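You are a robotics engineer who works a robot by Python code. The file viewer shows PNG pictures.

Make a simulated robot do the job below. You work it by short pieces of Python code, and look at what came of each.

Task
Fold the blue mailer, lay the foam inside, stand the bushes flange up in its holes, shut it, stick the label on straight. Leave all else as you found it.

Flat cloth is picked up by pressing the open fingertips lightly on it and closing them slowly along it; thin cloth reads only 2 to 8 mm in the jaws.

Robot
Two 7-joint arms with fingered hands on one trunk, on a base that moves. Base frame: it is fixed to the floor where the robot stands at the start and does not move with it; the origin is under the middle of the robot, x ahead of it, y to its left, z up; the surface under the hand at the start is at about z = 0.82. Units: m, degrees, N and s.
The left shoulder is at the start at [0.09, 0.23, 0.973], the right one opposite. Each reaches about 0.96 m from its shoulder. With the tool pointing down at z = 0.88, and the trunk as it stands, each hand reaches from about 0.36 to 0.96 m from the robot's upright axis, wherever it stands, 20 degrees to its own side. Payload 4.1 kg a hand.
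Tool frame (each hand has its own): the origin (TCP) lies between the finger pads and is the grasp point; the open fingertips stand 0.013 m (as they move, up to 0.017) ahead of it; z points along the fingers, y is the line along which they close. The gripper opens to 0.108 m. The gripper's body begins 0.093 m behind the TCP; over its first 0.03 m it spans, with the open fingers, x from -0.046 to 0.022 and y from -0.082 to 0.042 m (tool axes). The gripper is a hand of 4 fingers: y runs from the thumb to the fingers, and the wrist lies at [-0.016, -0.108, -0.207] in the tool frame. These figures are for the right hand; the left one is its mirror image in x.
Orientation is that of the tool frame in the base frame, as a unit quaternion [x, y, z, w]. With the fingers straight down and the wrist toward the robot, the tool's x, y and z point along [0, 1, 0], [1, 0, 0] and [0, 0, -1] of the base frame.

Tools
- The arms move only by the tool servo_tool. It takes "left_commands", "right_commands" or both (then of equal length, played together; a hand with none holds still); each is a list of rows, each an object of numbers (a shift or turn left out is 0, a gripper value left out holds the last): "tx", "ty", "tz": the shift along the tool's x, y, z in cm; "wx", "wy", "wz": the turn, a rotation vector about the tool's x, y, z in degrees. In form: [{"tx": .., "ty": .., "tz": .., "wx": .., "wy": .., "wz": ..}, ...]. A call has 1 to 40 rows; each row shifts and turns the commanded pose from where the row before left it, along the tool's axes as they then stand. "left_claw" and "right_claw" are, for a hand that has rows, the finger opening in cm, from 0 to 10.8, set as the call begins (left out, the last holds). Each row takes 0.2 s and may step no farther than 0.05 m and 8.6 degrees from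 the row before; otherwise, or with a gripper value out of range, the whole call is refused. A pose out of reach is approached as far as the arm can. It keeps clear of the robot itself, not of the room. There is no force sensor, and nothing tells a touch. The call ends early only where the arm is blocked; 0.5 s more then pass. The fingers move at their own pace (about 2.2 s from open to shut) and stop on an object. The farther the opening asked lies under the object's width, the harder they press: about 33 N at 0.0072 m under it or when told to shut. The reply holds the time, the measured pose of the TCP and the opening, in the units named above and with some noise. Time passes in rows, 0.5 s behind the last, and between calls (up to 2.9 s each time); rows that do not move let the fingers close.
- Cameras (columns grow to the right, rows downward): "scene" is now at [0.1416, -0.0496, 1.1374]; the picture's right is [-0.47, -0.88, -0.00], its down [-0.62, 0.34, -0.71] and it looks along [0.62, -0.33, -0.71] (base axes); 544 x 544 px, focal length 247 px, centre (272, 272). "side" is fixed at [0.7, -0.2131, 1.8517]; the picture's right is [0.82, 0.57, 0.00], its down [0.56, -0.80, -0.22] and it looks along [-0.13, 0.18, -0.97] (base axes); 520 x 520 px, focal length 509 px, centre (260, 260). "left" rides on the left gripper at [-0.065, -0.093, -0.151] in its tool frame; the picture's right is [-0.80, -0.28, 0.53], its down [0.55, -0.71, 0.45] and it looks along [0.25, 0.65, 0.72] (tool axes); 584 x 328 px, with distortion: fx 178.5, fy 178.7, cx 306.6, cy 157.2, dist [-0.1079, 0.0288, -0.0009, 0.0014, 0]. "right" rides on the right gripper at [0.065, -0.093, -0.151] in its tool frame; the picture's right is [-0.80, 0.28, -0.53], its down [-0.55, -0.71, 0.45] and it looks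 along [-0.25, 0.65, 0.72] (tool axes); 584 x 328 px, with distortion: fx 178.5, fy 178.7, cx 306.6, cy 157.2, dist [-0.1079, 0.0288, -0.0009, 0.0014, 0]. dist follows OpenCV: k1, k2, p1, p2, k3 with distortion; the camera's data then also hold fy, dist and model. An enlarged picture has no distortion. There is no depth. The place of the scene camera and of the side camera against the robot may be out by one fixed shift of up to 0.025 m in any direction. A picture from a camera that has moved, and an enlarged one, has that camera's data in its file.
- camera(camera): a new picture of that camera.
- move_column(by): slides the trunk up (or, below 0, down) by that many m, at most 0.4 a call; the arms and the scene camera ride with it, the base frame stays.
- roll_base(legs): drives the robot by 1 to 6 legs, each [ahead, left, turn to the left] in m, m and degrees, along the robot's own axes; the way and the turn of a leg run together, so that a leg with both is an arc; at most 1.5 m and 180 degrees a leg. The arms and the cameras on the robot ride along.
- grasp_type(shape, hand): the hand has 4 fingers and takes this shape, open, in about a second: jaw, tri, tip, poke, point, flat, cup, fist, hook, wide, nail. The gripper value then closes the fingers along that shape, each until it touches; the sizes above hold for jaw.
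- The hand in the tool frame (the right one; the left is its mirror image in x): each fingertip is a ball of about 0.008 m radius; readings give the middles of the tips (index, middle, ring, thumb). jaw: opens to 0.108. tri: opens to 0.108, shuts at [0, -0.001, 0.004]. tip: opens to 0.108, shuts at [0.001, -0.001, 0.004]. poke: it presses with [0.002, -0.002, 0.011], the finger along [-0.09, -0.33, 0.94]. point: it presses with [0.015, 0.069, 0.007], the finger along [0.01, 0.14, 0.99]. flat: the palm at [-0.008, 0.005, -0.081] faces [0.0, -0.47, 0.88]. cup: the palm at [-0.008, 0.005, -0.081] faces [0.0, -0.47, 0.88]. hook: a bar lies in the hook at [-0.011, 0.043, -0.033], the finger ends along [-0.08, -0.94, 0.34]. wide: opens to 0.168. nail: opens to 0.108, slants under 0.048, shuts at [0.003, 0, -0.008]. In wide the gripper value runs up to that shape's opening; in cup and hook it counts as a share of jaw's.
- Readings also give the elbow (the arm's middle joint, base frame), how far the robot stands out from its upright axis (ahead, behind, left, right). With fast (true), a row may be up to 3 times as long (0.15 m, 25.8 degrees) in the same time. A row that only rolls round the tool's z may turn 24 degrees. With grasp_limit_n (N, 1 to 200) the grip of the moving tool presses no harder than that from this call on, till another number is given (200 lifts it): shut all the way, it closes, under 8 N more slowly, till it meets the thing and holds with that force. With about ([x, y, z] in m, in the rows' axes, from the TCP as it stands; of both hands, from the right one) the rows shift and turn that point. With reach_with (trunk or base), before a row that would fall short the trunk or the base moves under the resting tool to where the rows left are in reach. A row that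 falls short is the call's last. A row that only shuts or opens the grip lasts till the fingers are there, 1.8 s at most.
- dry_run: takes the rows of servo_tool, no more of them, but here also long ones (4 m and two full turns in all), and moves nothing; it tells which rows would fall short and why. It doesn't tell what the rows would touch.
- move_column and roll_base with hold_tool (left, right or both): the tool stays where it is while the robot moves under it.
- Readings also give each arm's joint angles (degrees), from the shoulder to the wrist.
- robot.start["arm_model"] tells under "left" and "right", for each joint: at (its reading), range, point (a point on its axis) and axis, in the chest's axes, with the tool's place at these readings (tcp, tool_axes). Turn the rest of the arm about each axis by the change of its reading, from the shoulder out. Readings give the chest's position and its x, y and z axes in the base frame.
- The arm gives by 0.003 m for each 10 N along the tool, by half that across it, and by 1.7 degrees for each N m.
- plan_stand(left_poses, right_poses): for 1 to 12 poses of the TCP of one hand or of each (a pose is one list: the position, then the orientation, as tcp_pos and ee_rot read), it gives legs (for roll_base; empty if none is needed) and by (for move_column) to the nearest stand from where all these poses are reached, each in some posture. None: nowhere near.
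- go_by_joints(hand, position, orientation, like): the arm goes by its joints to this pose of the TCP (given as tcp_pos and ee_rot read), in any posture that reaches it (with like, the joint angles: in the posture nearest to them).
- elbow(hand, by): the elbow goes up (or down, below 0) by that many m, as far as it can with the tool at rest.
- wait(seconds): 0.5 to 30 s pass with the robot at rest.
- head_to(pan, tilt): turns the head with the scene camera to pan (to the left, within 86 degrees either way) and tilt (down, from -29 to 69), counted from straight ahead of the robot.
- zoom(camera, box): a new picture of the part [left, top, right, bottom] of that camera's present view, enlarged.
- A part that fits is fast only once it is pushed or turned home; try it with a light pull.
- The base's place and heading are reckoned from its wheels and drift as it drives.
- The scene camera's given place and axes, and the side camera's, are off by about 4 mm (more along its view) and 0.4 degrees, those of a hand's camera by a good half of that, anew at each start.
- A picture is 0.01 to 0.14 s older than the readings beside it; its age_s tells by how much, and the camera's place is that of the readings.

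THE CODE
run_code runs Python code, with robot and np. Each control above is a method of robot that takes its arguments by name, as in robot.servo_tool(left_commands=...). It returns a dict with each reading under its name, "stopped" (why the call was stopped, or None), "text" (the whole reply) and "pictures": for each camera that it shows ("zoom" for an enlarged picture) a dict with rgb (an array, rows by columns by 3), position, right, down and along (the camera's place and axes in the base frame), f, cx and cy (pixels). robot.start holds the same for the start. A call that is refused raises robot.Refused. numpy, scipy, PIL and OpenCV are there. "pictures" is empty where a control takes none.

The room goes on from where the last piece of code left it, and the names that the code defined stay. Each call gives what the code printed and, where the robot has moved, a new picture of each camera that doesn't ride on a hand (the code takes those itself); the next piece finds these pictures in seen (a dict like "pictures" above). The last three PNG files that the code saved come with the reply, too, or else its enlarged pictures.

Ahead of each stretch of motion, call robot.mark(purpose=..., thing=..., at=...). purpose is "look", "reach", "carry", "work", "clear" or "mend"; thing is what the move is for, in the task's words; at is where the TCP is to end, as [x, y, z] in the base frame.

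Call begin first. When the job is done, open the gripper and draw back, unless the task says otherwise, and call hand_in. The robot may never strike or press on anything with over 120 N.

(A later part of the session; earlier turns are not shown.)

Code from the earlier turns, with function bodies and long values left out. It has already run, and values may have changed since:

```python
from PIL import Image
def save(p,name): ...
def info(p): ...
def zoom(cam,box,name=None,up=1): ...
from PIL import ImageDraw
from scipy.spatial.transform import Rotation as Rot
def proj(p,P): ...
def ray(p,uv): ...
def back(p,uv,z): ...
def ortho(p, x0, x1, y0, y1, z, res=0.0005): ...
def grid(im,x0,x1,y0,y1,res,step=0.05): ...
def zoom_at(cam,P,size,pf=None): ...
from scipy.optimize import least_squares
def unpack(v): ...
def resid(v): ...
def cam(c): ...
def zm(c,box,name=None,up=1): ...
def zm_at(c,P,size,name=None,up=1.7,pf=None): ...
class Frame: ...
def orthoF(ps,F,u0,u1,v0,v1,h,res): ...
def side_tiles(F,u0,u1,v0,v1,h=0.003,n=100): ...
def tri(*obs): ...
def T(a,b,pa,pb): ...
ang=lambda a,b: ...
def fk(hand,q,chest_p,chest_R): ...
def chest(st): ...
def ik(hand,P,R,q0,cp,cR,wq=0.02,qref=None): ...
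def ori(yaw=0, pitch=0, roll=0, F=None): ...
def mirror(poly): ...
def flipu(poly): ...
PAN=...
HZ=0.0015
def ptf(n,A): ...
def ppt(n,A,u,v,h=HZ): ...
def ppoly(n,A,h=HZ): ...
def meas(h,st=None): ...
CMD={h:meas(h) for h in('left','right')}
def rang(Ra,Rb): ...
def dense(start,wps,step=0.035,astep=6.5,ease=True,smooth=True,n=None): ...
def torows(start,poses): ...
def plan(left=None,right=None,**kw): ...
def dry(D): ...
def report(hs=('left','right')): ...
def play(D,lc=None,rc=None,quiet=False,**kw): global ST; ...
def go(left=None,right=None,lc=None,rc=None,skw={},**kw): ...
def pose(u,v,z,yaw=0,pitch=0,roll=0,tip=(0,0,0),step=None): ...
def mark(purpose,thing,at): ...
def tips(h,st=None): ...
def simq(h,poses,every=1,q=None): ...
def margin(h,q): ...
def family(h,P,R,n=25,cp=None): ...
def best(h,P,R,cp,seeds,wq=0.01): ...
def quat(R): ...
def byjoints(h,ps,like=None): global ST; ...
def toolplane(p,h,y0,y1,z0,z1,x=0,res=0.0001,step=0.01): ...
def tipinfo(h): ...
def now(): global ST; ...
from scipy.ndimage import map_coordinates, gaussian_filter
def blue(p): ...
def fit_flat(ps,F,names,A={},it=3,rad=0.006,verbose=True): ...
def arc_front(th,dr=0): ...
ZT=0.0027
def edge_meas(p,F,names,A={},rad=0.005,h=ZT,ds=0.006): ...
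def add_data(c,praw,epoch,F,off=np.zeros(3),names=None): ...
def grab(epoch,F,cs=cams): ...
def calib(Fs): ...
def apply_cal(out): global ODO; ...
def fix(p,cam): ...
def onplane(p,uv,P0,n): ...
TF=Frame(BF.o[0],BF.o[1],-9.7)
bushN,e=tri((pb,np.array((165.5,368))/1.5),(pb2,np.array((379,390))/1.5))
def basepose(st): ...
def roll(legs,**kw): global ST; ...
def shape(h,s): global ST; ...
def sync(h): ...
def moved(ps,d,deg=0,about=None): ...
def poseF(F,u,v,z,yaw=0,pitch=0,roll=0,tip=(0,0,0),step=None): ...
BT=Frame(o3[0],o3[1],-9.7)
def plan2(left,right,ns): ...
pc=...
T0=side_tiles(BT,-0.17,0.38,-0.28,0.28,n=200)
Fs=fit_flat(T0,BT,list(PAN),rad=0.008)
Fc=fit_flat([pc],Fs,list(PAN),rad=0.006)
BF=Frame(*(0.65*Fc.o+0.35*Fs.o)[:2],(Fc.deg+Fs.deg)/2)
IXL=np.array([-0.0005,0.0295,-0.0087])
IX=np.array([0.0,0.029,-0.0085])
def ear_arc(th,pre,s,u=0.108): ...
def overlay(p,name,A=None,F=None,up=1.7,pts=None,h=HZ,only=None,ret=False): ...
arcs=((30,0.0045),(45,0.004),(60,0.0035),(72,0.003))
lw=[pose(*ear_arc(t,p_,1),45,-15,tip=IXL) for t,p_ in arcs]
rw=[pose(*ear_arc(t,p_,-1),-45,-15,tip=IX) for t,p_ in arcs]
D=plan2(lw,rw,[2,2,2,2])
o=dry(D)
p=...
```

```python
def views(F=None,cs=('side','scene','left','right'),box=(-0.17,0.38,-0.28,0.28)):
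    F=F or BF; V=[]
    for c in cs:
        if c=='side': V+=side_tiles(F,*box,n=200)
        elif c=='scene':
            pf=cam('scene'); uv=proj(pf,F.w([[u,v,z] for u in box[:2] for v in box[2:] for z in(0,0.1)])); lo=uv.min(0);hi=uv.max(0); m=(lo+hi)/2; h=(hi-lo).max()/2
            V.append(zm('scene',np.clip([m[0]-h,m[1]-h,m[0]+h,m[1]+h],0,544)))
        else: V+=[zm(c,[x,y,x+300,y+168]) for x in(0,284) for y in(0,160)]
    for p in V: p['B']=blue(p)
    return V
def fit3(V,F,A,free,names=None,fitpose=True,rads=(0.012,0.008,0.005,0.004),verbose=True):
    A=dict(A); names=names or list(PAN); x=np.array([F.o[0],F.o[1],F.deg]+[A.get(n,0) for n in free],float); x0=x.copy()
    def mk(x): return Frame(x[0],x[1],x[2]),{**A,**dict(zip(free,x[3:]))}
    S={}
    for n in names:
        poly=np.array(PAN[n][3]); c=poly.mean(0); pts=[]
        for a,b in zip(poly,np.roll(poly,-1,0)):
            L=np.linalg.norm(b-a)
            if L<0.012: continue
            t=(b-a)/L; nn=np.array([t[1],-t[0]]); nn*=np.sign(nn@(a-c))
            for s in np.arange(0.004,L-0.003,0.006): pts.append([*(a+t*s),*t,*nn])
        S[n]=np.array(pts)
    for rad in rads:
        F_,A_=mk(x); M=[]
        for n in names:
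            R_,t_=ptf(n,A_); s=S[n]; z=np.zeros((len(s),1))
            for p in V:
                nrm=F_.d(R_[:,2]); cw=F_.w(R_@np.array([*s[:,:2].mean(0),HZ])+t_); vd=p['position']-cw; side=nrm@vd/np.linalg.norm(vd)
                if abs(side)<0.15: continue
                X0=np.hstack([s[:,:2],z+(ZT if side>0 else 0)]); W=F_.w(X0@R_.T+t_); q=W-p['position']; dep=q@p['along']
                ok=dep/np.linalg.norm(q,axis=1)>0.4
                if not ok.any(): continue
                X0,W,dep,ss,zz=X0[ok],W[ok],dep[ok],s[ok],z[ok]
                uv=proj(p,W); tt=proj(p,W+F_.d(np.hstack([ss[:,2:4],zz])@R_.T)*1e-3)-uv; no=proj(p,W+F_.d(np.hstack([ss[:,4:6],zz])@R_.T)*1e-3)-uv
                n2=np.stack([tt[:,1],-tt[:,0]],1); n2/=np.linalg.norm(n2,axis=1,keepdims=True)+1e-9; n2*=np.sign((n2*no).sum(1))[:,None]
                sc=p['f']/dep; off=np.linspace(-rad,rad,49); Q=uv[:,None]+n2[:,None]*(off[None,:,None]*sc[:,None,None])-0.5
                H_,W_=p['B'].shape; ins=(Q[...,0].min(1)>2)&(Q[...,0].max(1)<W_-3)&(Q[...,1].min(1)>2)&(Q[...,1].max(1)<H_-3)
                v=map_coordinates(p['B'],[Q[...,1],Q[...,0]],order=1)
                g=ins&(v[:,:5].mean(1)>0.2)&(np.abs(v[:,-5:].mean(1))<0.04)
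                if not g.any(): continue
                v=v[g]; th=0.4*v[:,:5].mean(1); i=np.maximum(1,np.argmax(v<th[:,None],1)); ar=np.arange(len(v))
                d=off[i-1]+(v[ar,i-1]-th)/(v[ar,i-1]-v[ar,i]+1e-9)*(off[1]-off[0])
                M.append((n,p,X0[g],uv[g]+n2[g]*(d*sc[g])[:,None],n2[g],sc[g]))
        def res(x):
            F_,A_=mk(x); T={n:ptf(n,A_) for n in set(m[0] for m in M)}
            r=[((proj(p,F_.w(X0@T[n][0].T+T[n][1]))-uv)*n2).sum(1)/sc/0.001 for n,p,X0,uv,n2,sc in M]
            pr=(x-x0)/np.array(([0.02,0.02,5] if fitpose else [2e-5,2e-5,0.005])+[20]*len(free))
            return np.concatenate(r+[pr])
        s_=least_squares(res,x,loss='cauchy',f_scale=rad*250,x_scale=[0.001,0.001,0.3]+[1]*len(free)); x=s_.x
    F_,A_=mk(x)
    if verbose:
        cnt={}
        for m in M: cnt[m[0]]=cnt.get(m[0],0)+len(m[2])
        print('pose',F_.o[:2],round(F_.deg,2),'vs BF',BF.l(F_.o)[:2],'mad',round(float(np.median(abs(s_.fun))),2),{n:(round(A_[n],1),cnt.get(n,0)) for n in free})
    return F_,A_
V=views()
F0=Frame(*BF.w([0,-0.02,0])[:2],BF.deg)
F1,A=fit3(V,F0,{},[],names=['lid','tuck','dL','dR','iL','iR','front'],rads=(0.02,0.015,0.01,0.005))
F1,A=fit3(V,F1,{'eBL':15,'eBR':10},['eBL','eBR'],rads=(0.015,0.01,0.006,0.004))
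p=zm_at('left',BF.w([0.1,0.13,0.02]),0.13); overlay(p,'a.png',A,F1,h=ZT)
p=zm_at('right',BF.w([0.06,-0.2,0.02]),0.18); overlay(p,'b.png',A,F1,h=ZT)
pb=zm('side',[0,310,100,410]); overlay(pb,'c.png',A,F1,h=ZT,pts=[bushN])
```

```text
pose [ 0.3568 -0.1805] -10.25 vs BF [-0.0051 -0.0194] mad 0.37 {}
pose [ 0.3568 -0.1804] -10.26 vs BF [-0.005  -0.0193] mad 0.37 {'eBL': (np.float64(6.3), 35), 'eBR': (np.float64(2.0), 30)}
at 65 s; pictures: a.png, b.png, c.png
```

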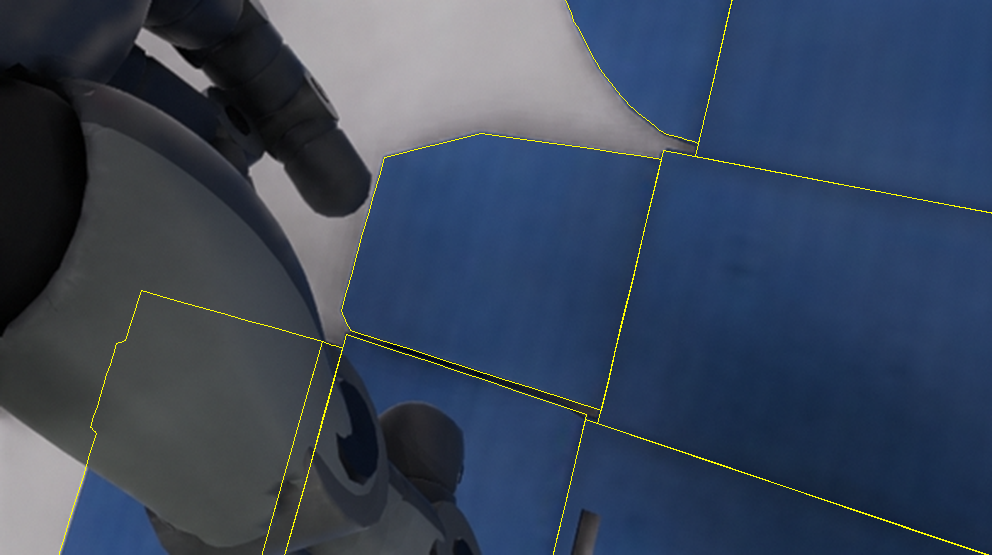

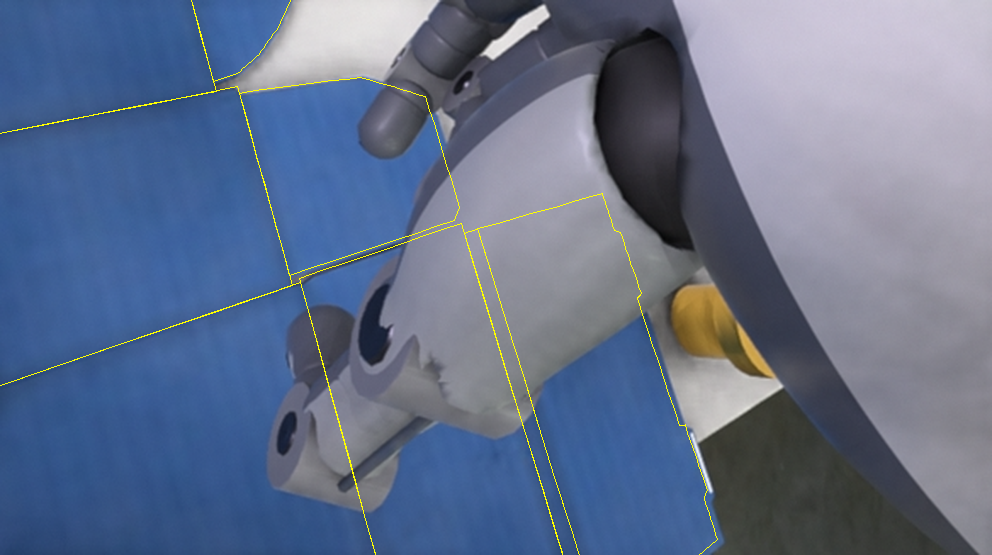

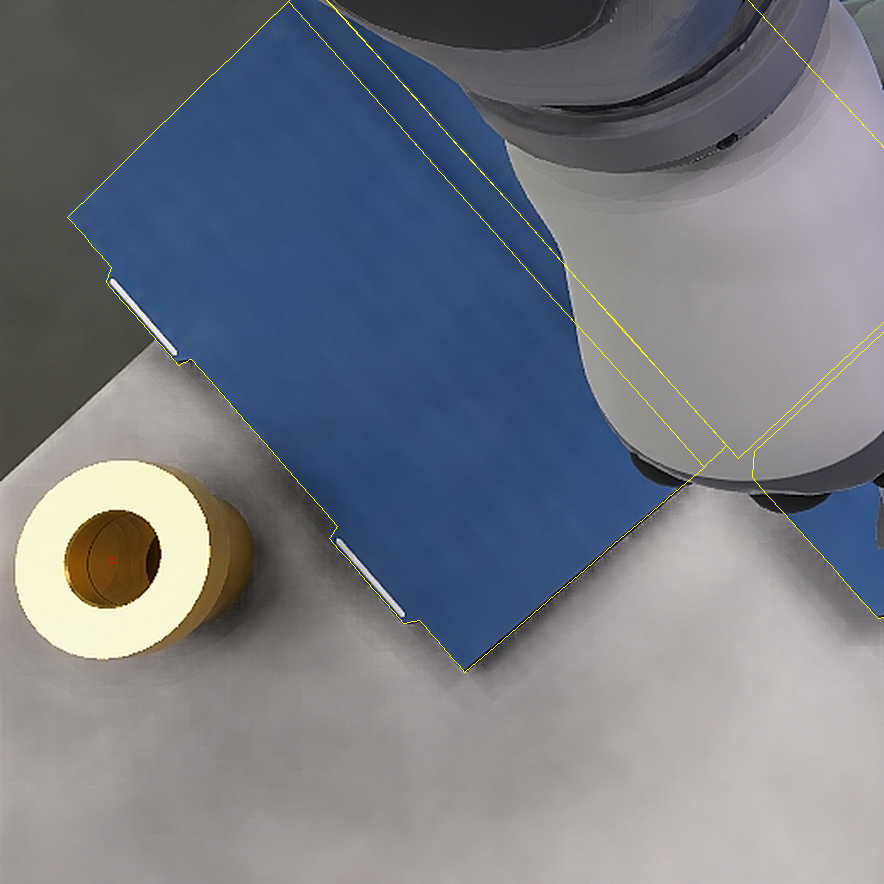

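```python
BF=F1
def resync(h,w=1.0):
    P,R=meas(h); P0,R0_=CMD[h]; CMD[h]=(P0+(P-P0)*w,R0_@Rot.from_rotvec(Rot.from_matrix(R0_.T@R).as_rotvec()*w).as_matrix())
resync('left',0.8); resync('right',0.5)
TH=np.array([-0.0008,-0.0296,-0.0088])
def wall_pt(th,r,off=0.0095,h=0.0767,s=-1):
    a=np.radians(th); return s*(h+r*np.cos(a)+off*np.sin(a)), HZ+r*np.sin(a)-off*np.cos(a)
lw=[pose(0.06,0.12,0.075,0,-7),pose(0.04,0.06,0.045,-75,0),pose(0.038,0.052,0.022,-82,0.3),pose(0.038,0.052,0.0105,-82,0.3)]
rw=[pose(-0.02,-0.14,0.085,-20,0,tip=TH),pose(-0.155,-0.08,0.035,0,22,tip=TH),pose(-0.163,-0.075,-0.005,0,28,tip=TH),pose(-0.155,-0.075,-0.012,0,28,tip=TH)]
D=plan2(lw,rw,[6,10,3,2]); o=dry(D)
if 'fall short' not in o['text']:
    mark('reach','front wall of the blue mailer',rw[-1][0]); play(D,lc=10.0); tipinfo('left'); tipinfo('right')
    p=zm_at('right',tips('right')[3],0.14); overlay(p,'b.png',{},h=ZT,pts=tips('right')[[0,3]])
    overlay(cam('left'),'a.png',{},h=ZT,pts=tips('right')[[0,3]])
```

```text
every row is in reach
left fingertips at the last pose, as now bent (base frame): [[0.401, -0.166, 0.837], [0.414, -0.132, 0.881], [0.431, -0.129, 0.89], [0.406, -0.106, 0.838]]
right fingertips at the last pose, as now bent (base frame): [[0.244, -0.235, 0.835], [0.193, -0.235, 0.857], [0.182, -0.251, 0.863], [0.191, -0.226, 0.808]]
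t 70.3 rows 21
left BF [0.0378 0.0506 0.0123] err mm [-0.2 -1.4  1.8] deg [-0.   0.2 -0.1] gap 0.0995 nail q [47.5, 39.2, -81.2, 98.9, 60.8, -34.2, -9.8] elbow [-0.12  0.43  0.35]
right BF [-0.1258 -0.0735 -0.0051] err mm [-1.1  0.7  0.8] deg [0.  0.1 0.2] gap 0.0443 nail q [2.3, 33.1, -78.3, 103.1, -60.8, -69.5, 102.2] elbow [-0.43 -0.4   0.2 ]
left [[0.0002, 0.0573, 0.0035], [0.0106, -0.0039, -0.0518], [0.0073, -0.0582, 0.003]]
   BF [[0.0461, -0.0061, 0.0091], [0.0475, 0.0563, 0.0641], [0.0369, 0.1093, 0.009]]
right [[-0.0005, 0.029, -0.0088], [-0.0091, -0.0045, -0.0509], [-0.0009, -0.0294, -0.009]]
   BF [[-0.1044, -0.0741, 0.0163], [-0.1537, -0.0827, 0.0377], [-0.156, -0.0743, -0.011]]
at 70 s; pictures: scene, side, b.png, a.png
```

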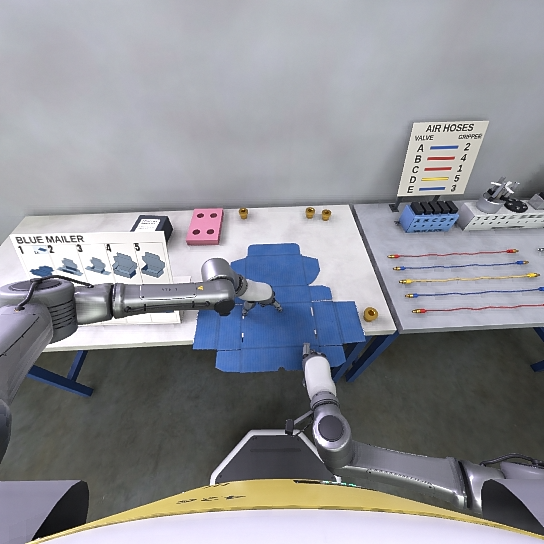

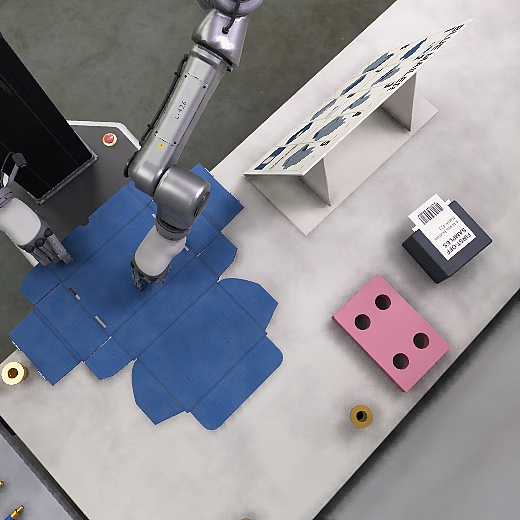

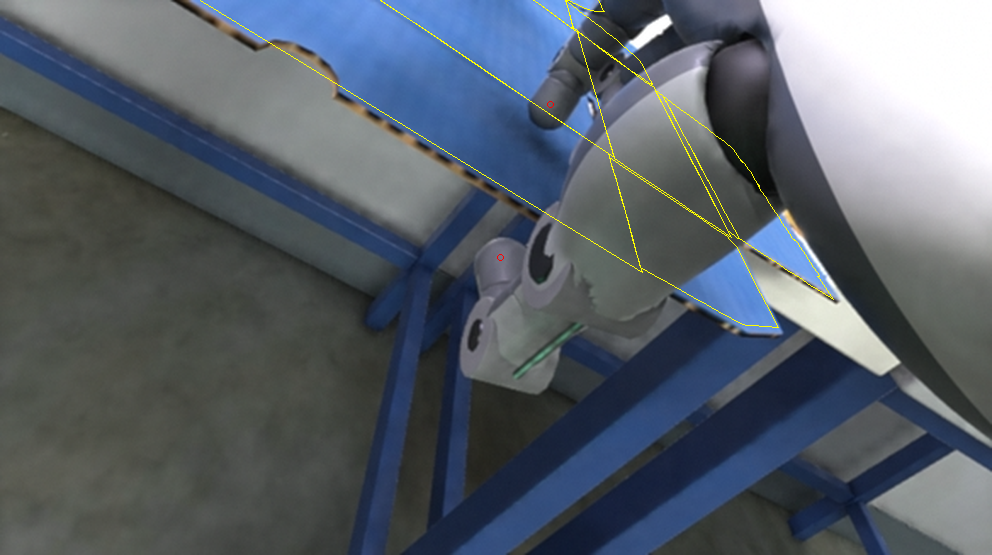

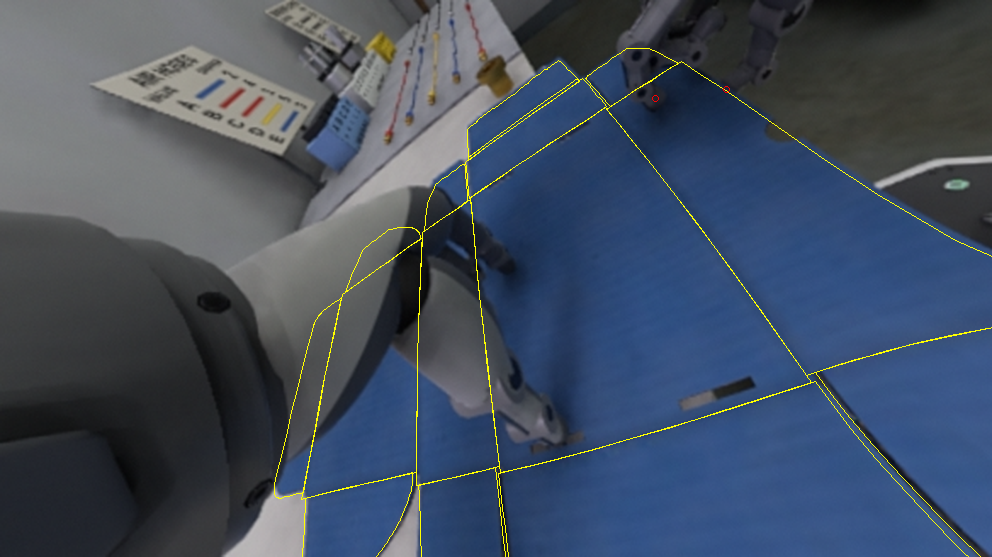

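```python
def fw(th,pitch,r=0.057,v=-0.075,off=0.0095):
    u,z=wall_pt(th,r,off); return pose(u,v,z,0,pitch,tip=TH)
rw=[pose(-0.135,-0.075,-0.0115,0,28,tip=TH),fw(15,27),fw(40,22),fw(65,16),fw(90,10),fw(110,6,0.055),fw(130,4,0.055,off=0.0105)]
D=plan2(None,rw,[2,2,2,2,2,2,2]); D['left']=[pose(0.038,0.052,0.009,-82,0.3)]*len(D['right']); o=dry(D)
if 'fall short' not in o['text']:
    mark('work','front wall of the blue mailer',rw[-1][0]); play(D); tipinfo('right')
    V=views(); F1,A=fit3(V,BF,{'front':130,'eBL':5},['front'])
    overlay(cam('left'),'a.png',A,F1,h=ZT,pts=tips('right')[[0,3]])
    rw=[fw(110,6,0.055),fw(85,8,0.055),fw(62,10,0.055)]
    play(plan2(None,rw,[2,2,2]))
    V=views(); F1,A=fit3(V,F1,{'front':90,'eBL':5},['front'],rads=(0.025,0.015,0.008,0.005))
    overlay(cam('left'),'b.png',A,F1,h=ZT,pts=tips('right')[[0,3]])
    overlay(cam('right'),'c.png',A,F1,h=ZT,pts=tips('right')[[0,3]])
```

```text
every row is in reach
left fingertips at the last pose, as now bent (base frame): [[0.401, -0.194, 0.824], [0.414, -0.132, 0.879], [0.431, -0.129, 0.888], [0.413, -0.079, 0.825]]
right fingertips at the last pose, as now bent (base frame): [[0.354, -0.255, 0.874], [0.316, -0.257, 0.914], [0.308, -0.274, 0.923], [0.295, -0.245, 0.87]]
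t 73.6 rows 14
right BF [-0.021  -0.0742  0.0449] err mm [-1.8 -0.   1.2] deg [ 0.   0.3 -0. ] gap 0.0403 nail q [18.1, 31.0, -66.3, 114.9, -11.0, -79.0, 74.7] elbow [-0.31 -0.38  0.22]
left BF [0.04   0.0508 0.013 ] err mm [ 2.  -1.2  4. ] deg [-0.3  0.5 -0.1] gap 0.1004 nail q [47.5, 39.2, -81.0, 98.8, 60.8, -34.0, -10.0] elbow [-0.12  0.43  0.35]
right [[-0.0005, 0.029, -0.0088], [-0.0091, -0.0045, -0.0509], [0.0, -0.0252, -0.0101]]
   BF [[0.0073, -0.0748, 0.0557], [-0.029, -0.0836, 0.0953], [-0.0469, -0.0743, 0.0532]]
pose [ 0.3712 -0.1919] -2.8 vs BF [ 0.0162 -0.0088] mad 0.78 {'front': (np.float64(95.6), 60)}
t 75.4 rows 6
right BF [-0.0812 -0.0736  0.0427] err mm [-1.   0.6  0.6] deg [ 0.3  0.2 -0.3] gap 0.0443 nail q [10.5, 32.6, -71.8, 118.7, -26.4, -78.5, 79.3] elbow [-0.37 -0.39  0.21]
pose [ 0.3729 -0.1926] -2.6 vs BF [ 0.018  -0.0092] mad 0.78 {'front': (np.float64(63.7), 34)}
at 75 s; pictures: scene, side, a.png, b.png, c.png
```

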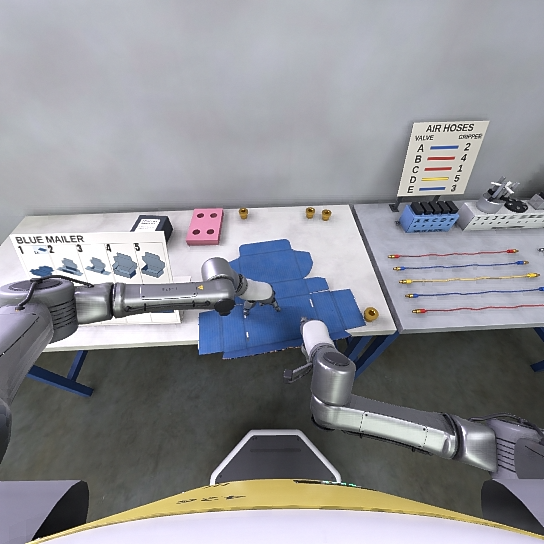

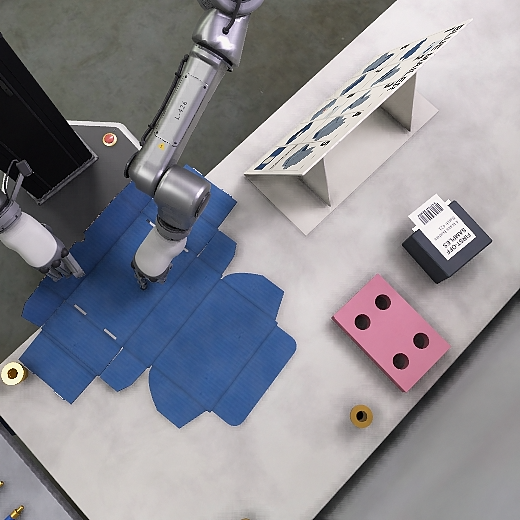

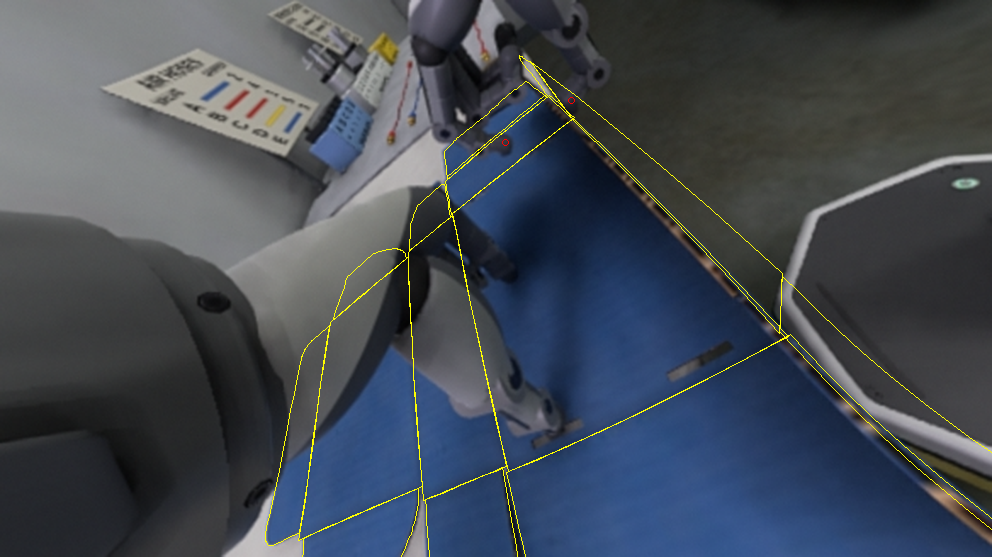

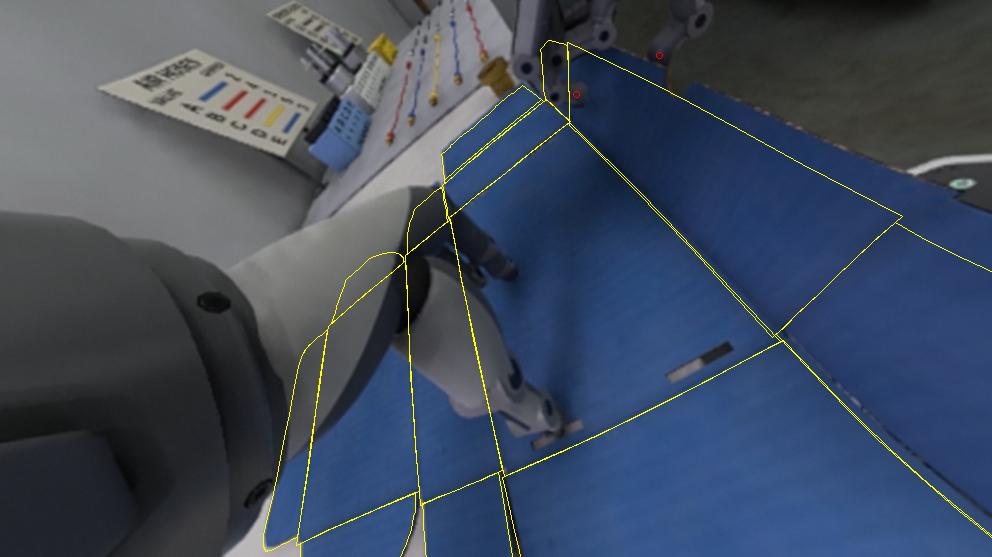

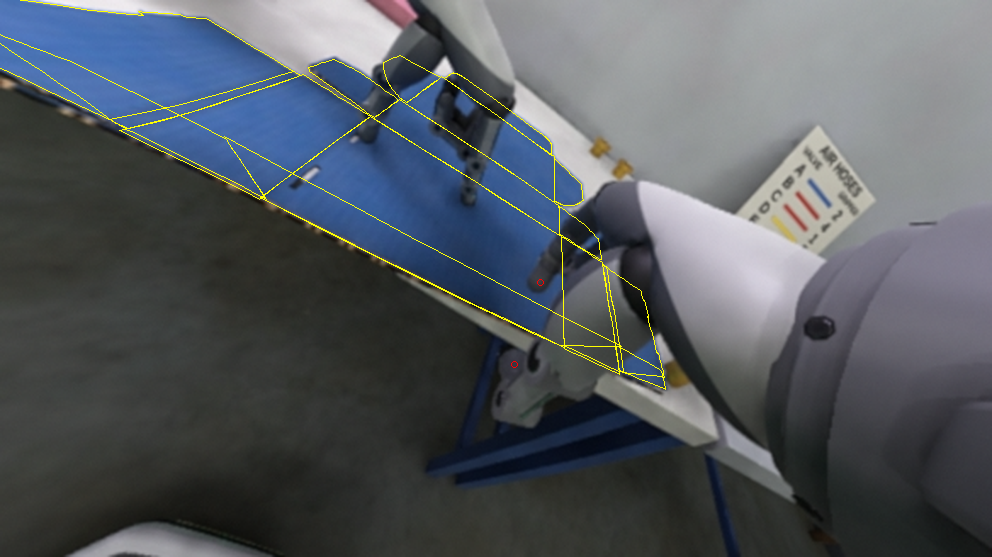

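```python
F1,A=fit3(V,F1,{'front':50,'eBL':5},['front','eFL','eFR','eBL','eBR'],rads=(0.012,0.008,0.005,0.004))
print(TF.l(F1.o),F1.deg)
pb=zm('side',[0,310,100,410]); overlay(pb,'c.png',A,F1,h=ZT,pts=[bushN])
overlay(cam('left'),'b.png',A,F1,h=ZT,pts=tips('right')[[0,3]])
pc=zm('scene',[180,225,390,385]); overlay(pc,'a.png',A,F1,h=ZT,up=2)
print(F1.l(tips('right')),F1.l(tips('left')))
```

```text
pose [ 0.3728 -0.1925] -2.58 vs BF [ 0.0179 -0.0091] mad 0.56 {'front': (np.float64(51.2), 26), 'eFL': (np.float64(-0.8), 17), 'eFR': (np.float64(0.1), 25), 'eBL': (np.float64(7.0), 42), 'eBR': (np.float64(5.4), 37)}
[-0.1235  0.0325  0.    ] -2.579789809510291
[[-0.08   -0.0547  0.0562]
 [-0.1209 -0.0581  0.0921]
 [-0.1275 -0.075   0.1005]
 [-0.1378 -0.0478  0.0459]] [[0.0324 0.0032 0.0086]
 [0.0387 0.0591 0.071 ]
 [0.0567 0.0629 0.081 ]
 [0.0362 0.1069 0.0107]]
at 75 s; pictures: c.png, b.png, a.png
```

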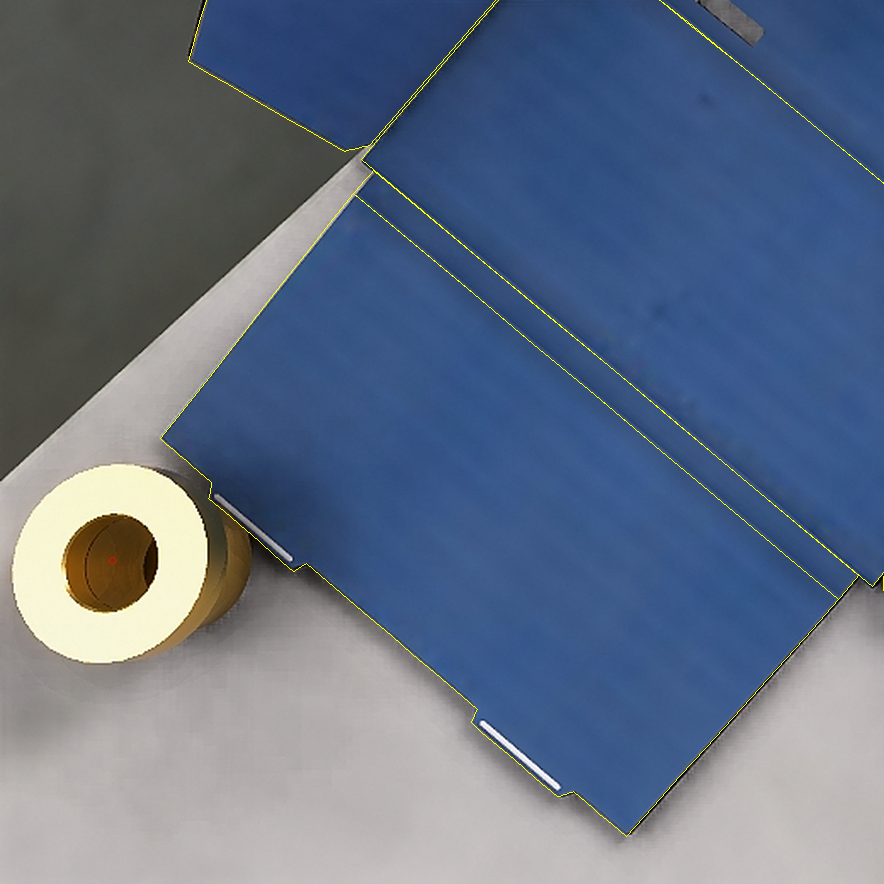

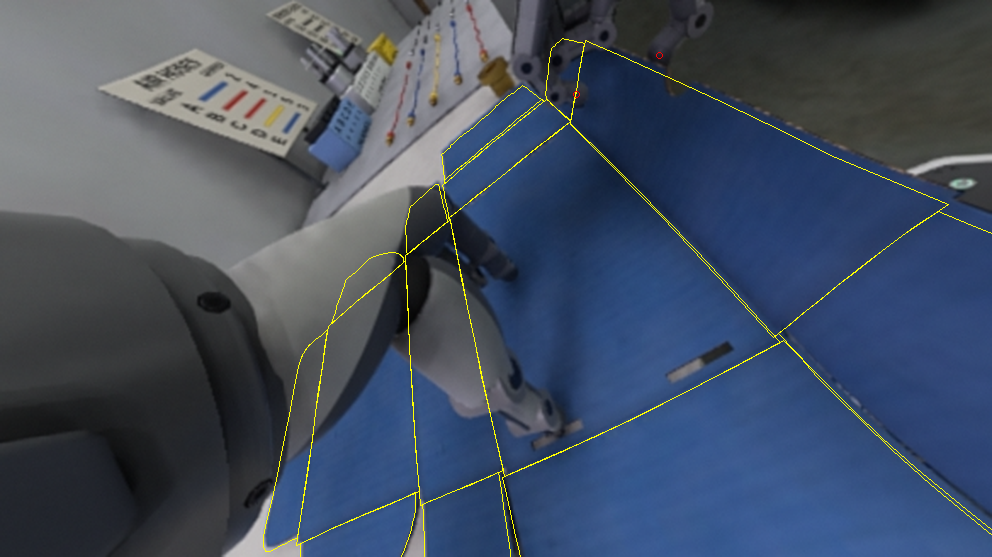

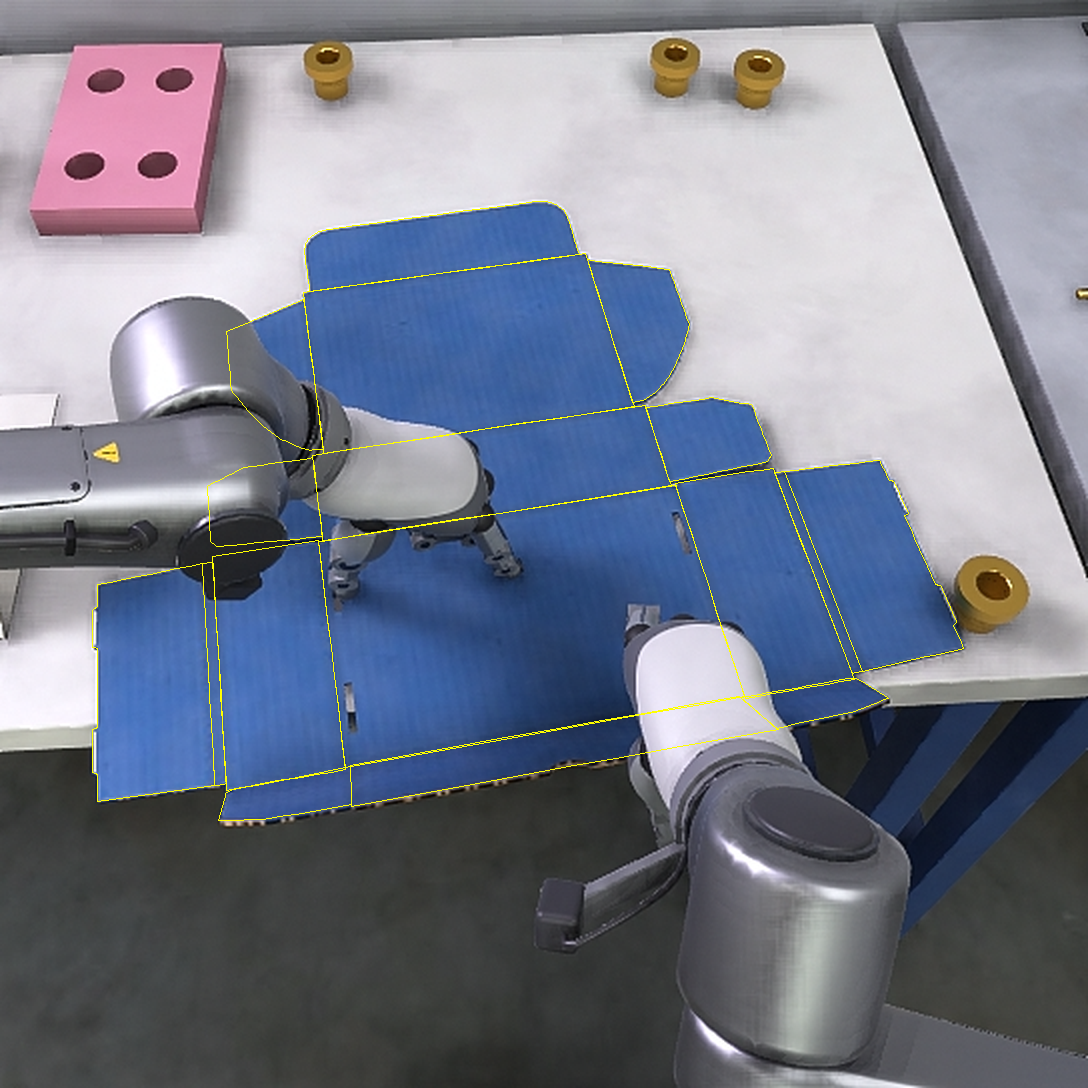

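```python
BF=F1
P,R=CMD['left']; lp=(P-[0,0,0.0055],R)
def fw(th,pitch,r=0.057,v=-0.055,off=0.0095):
    u,z=wall_pt(th,r,off); return pose(u,v,z,0,pitch,tip=TH)
rw=[fw(48,12),fw(70,10),fw(95,8),fw(120,6,0.055),fw(145,6,0.055,off=0.0105)]
D=plan2(None,rw,[3,2,2,2,3]); D['left']=[lp]*len(D['right']); o=dry(D)
if 'fall short' not in o['text']:
    mark('work','front wall of the blue mailer',rw[-1][0]); play(D); tipinfo('right')
    V=views(); F1,A=fit3(V,BF,{'front':138,'eBL':7,'eBR':5},['front'],rads=(0.008,0.005,0.004))
    overlay(cam('left'),'a.png',A,F1,h=ZT,pts=tips('right')[[0,3]])
    overlay(cam('right'),'b.png',A,F1,h=ZT,pts=tips('right')[[0,3]])
```

```text
every row is in reach
left fingertips at the last pose, as now bent (base frame): [[0.403, -0.188, 0.818], [0.413, -0.132, 0.881], [0.431, -0.13, 0.89], [0.412, -0.085, 0.819]]
right fingertips at the last pose, as now bent (base frame): [[0.393, -0.247, 0.867], [0.354, -0.254, 0.906], [0.348, -0.272, 0.915], [0.333, -0.245, 0.862]]
t 78.3 rows 12
right BF [-0.0103 -0.0525  0.0404] err mm [-3.   1.7  4.4] deg [ 0.3 -0.  -0.1] gap 0.0464 nail q [23.7, 32.6, -68.6, 109.6, -7.3, -69.7, 72.5] elbow [-0.35 -0.34  0.24]
left BF [0.0301 0.0544 0.0133] err mm [ 2.  -3.4  9.8] deg [-0.5  0.7  0. ] gap 0.0987 nail q [47.5, 39.0, -81.1, 98.4, 61.1, -33.6, -10.6] elbow [-0.08  0.46  0.35]
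right [[-0.0005, 0.029, -0.0088], [-0.0091, -0.0045, -0.0509], [-0.0015, -0.0326, -0.0095]]
   BF [[0.0177, -0.053, 0.052], [-0.0198, -0.0616, 0.0906], [-0.0437, -0.0541, 0.0466]]
pose [ 0.3723 -0.1928] -2.36 vs BF [-0.0005 -0.0003] mad 0.75 {'front': (np.float64(139.4), 133)}
at 78 s; pictures: scene, side, a.png, b.png
```

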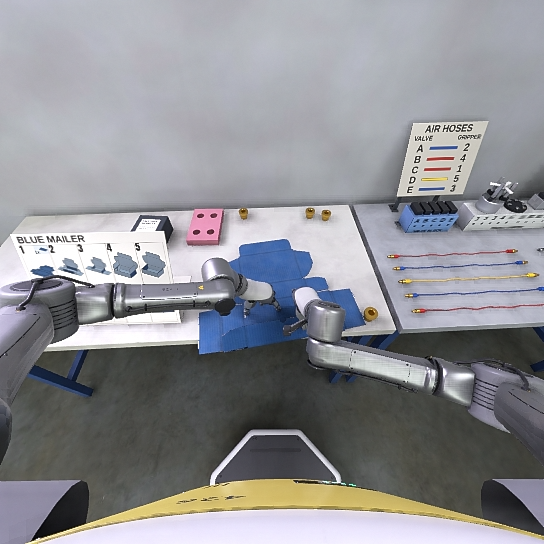

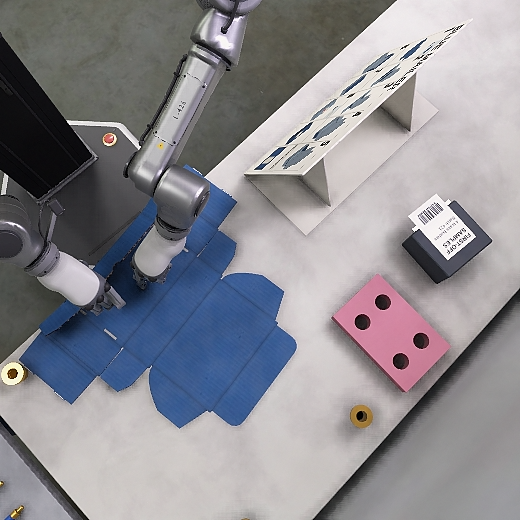

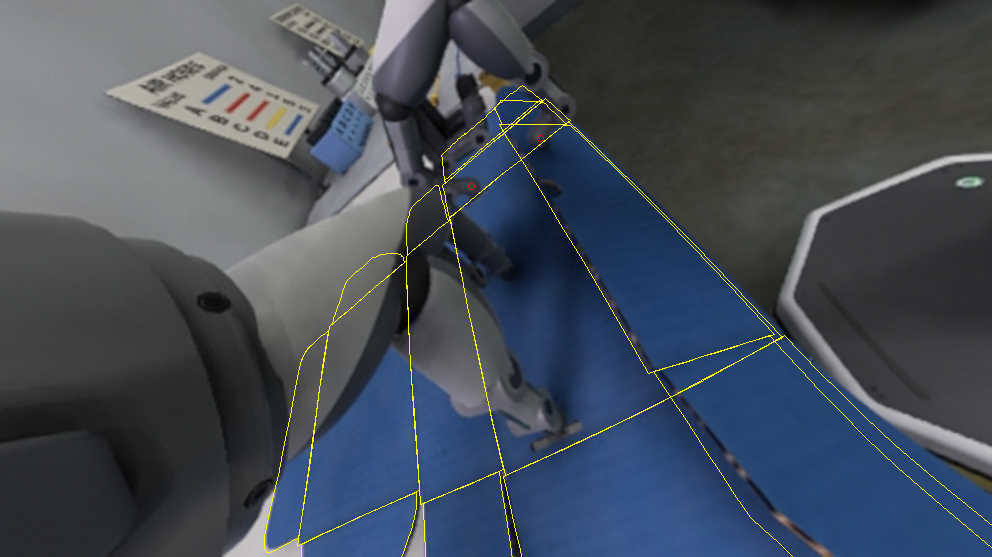

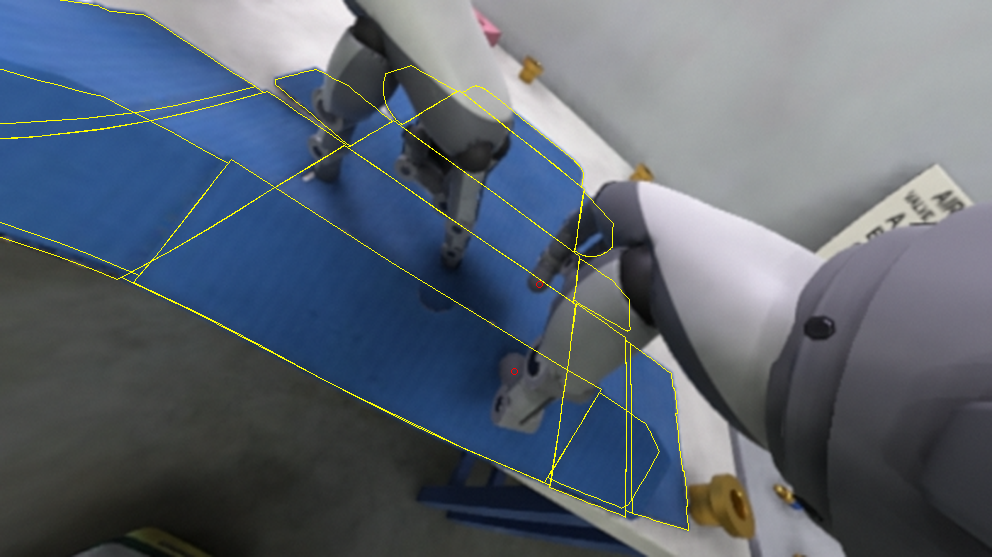

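```python
rw=[fw(120,6,0.055),fw(95,4,0.055),fw(72,2,0.055)]
mark('work','front wall of the blue mailer',rw[-1][0]); play(plan2(None,rw,[2,2,2])); tipinfo('right')
V=views(); F1,A=fit3(V,BF,{'front':86,'eBL':7,'eBR':5},['front','eFL','eFR'],rads=(0.012,0.008,0.005,0.004))
overlay(cam('left'),'a.png',A,F1,h=ZT,pts=tips('right')[[0,3]])
overlay(cam('right'),'b.png',A,F1,h=ZT,pts=tips('right')[[0,3]])
```

```text
t 80.6 rows 6
right BF [-0.0727 -0.0534  0.0422] err mm [ 0.1  0.8 -0.9] deg [-0.2  0.3 -0.1] gap 0.0445 nail q [19.0, 35.3, -70.2, 118.7, -8.2, -75.5, 72.5] elbow [-0.38 -0.35  0.24]
right [[-0.0005, 0.029, -0.0088], [-0.0091, -0.0045, -0.0509], [-0.0004, -0.0309, -0.0094]]
   BF [[-0.0441, -0.0539, 0.0521], [-0.0791, -0.0628, 0.0928], [-0.1039, -0.054, 0.0504]]
pose [ 0.3728 -0.1926] -2.41 vs BF [-0.0001 -0.0001] mad 0.6 {'front': (np.float64(88.9), 34), 'eFL': (np.float64(-4.5), 18), 'eFR': (np.float64(-6.2), 26)}
at 81 s; pictures: scene, side, a.png, b.png
```

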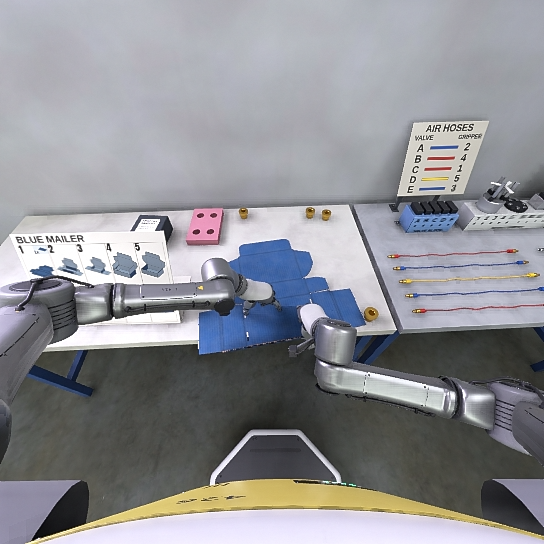

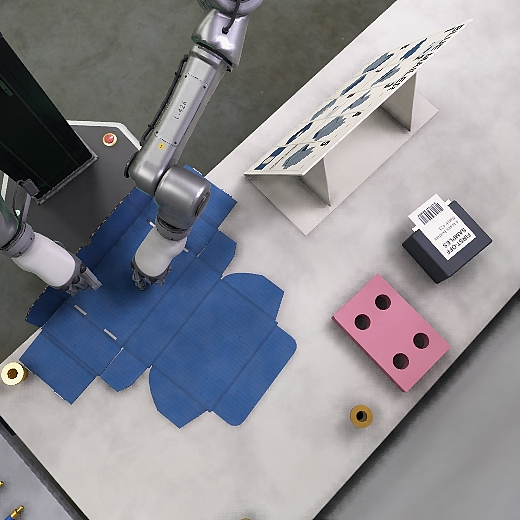

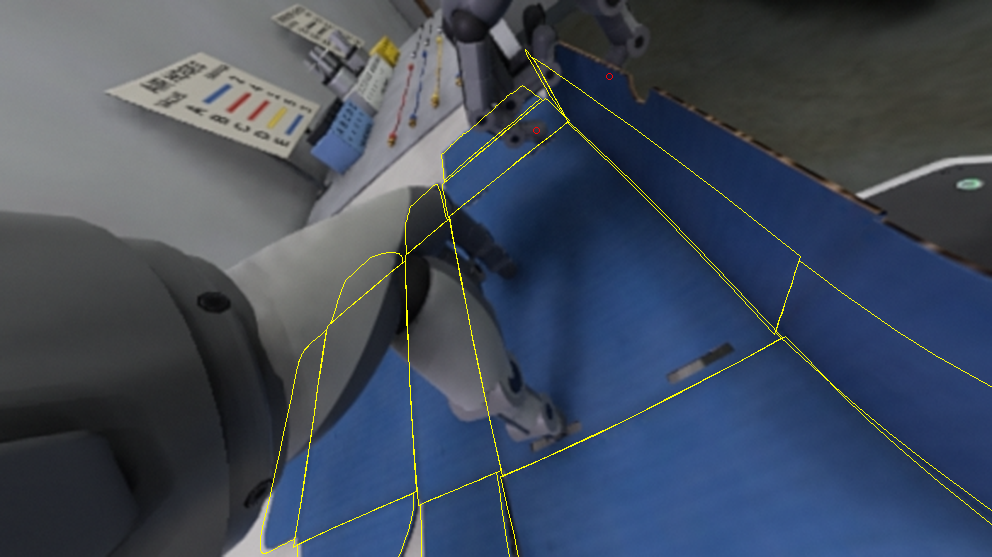

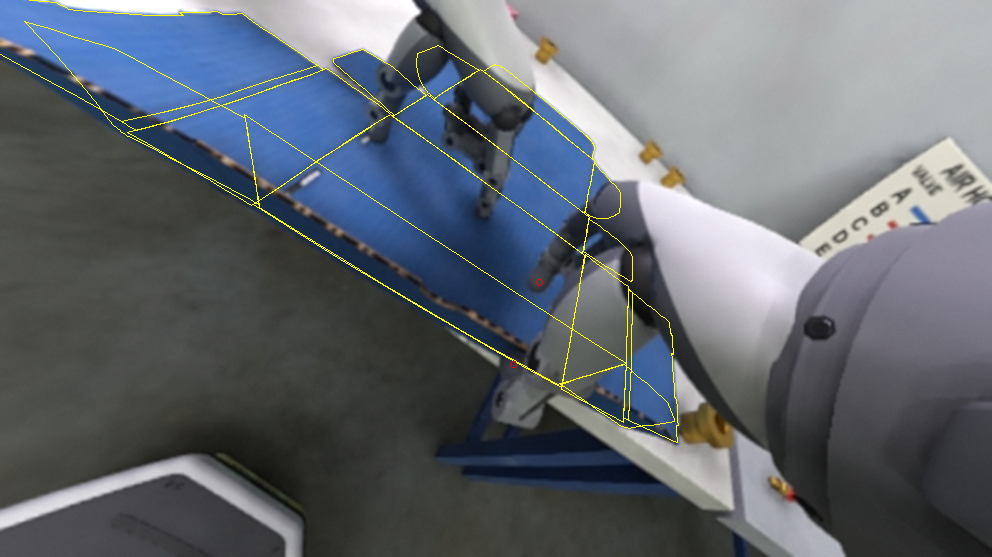

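```python
F1,A=fit3(V,BF,{'front':70,'eBL':7,'eBR':5},['front','eFL','eFR'],rads=(0.008,0.005,0.004))
p=zm_at('right',tips('right')[3],0.05); overlay(p,'b.png',None,F1,h=ZT,pts=tips('right')[[0,3]])
p=zm_at('left',BF.w([-0.095,0.118,0.04]),0.1); overlay(p,'a.png',A,F1,h=ZT)
p=zm_at('side',tips('right')[3],0.15); overlay(p,'c.png',A,F1,h=ZT,pts=tips('right')[[0,3]])
```

```text
pose [ 0.3728 -0.1926] -2.41 vs BF [-0.0001 -0.0001] mad 0.5 {'front': (np.float64(72.5), 60), 'eFL': (np.float64(-2.5), 22), 'eFR': (np.float64(-2.6), 37)}
at 81 s; pictures: b.png, a.png, c.png
```

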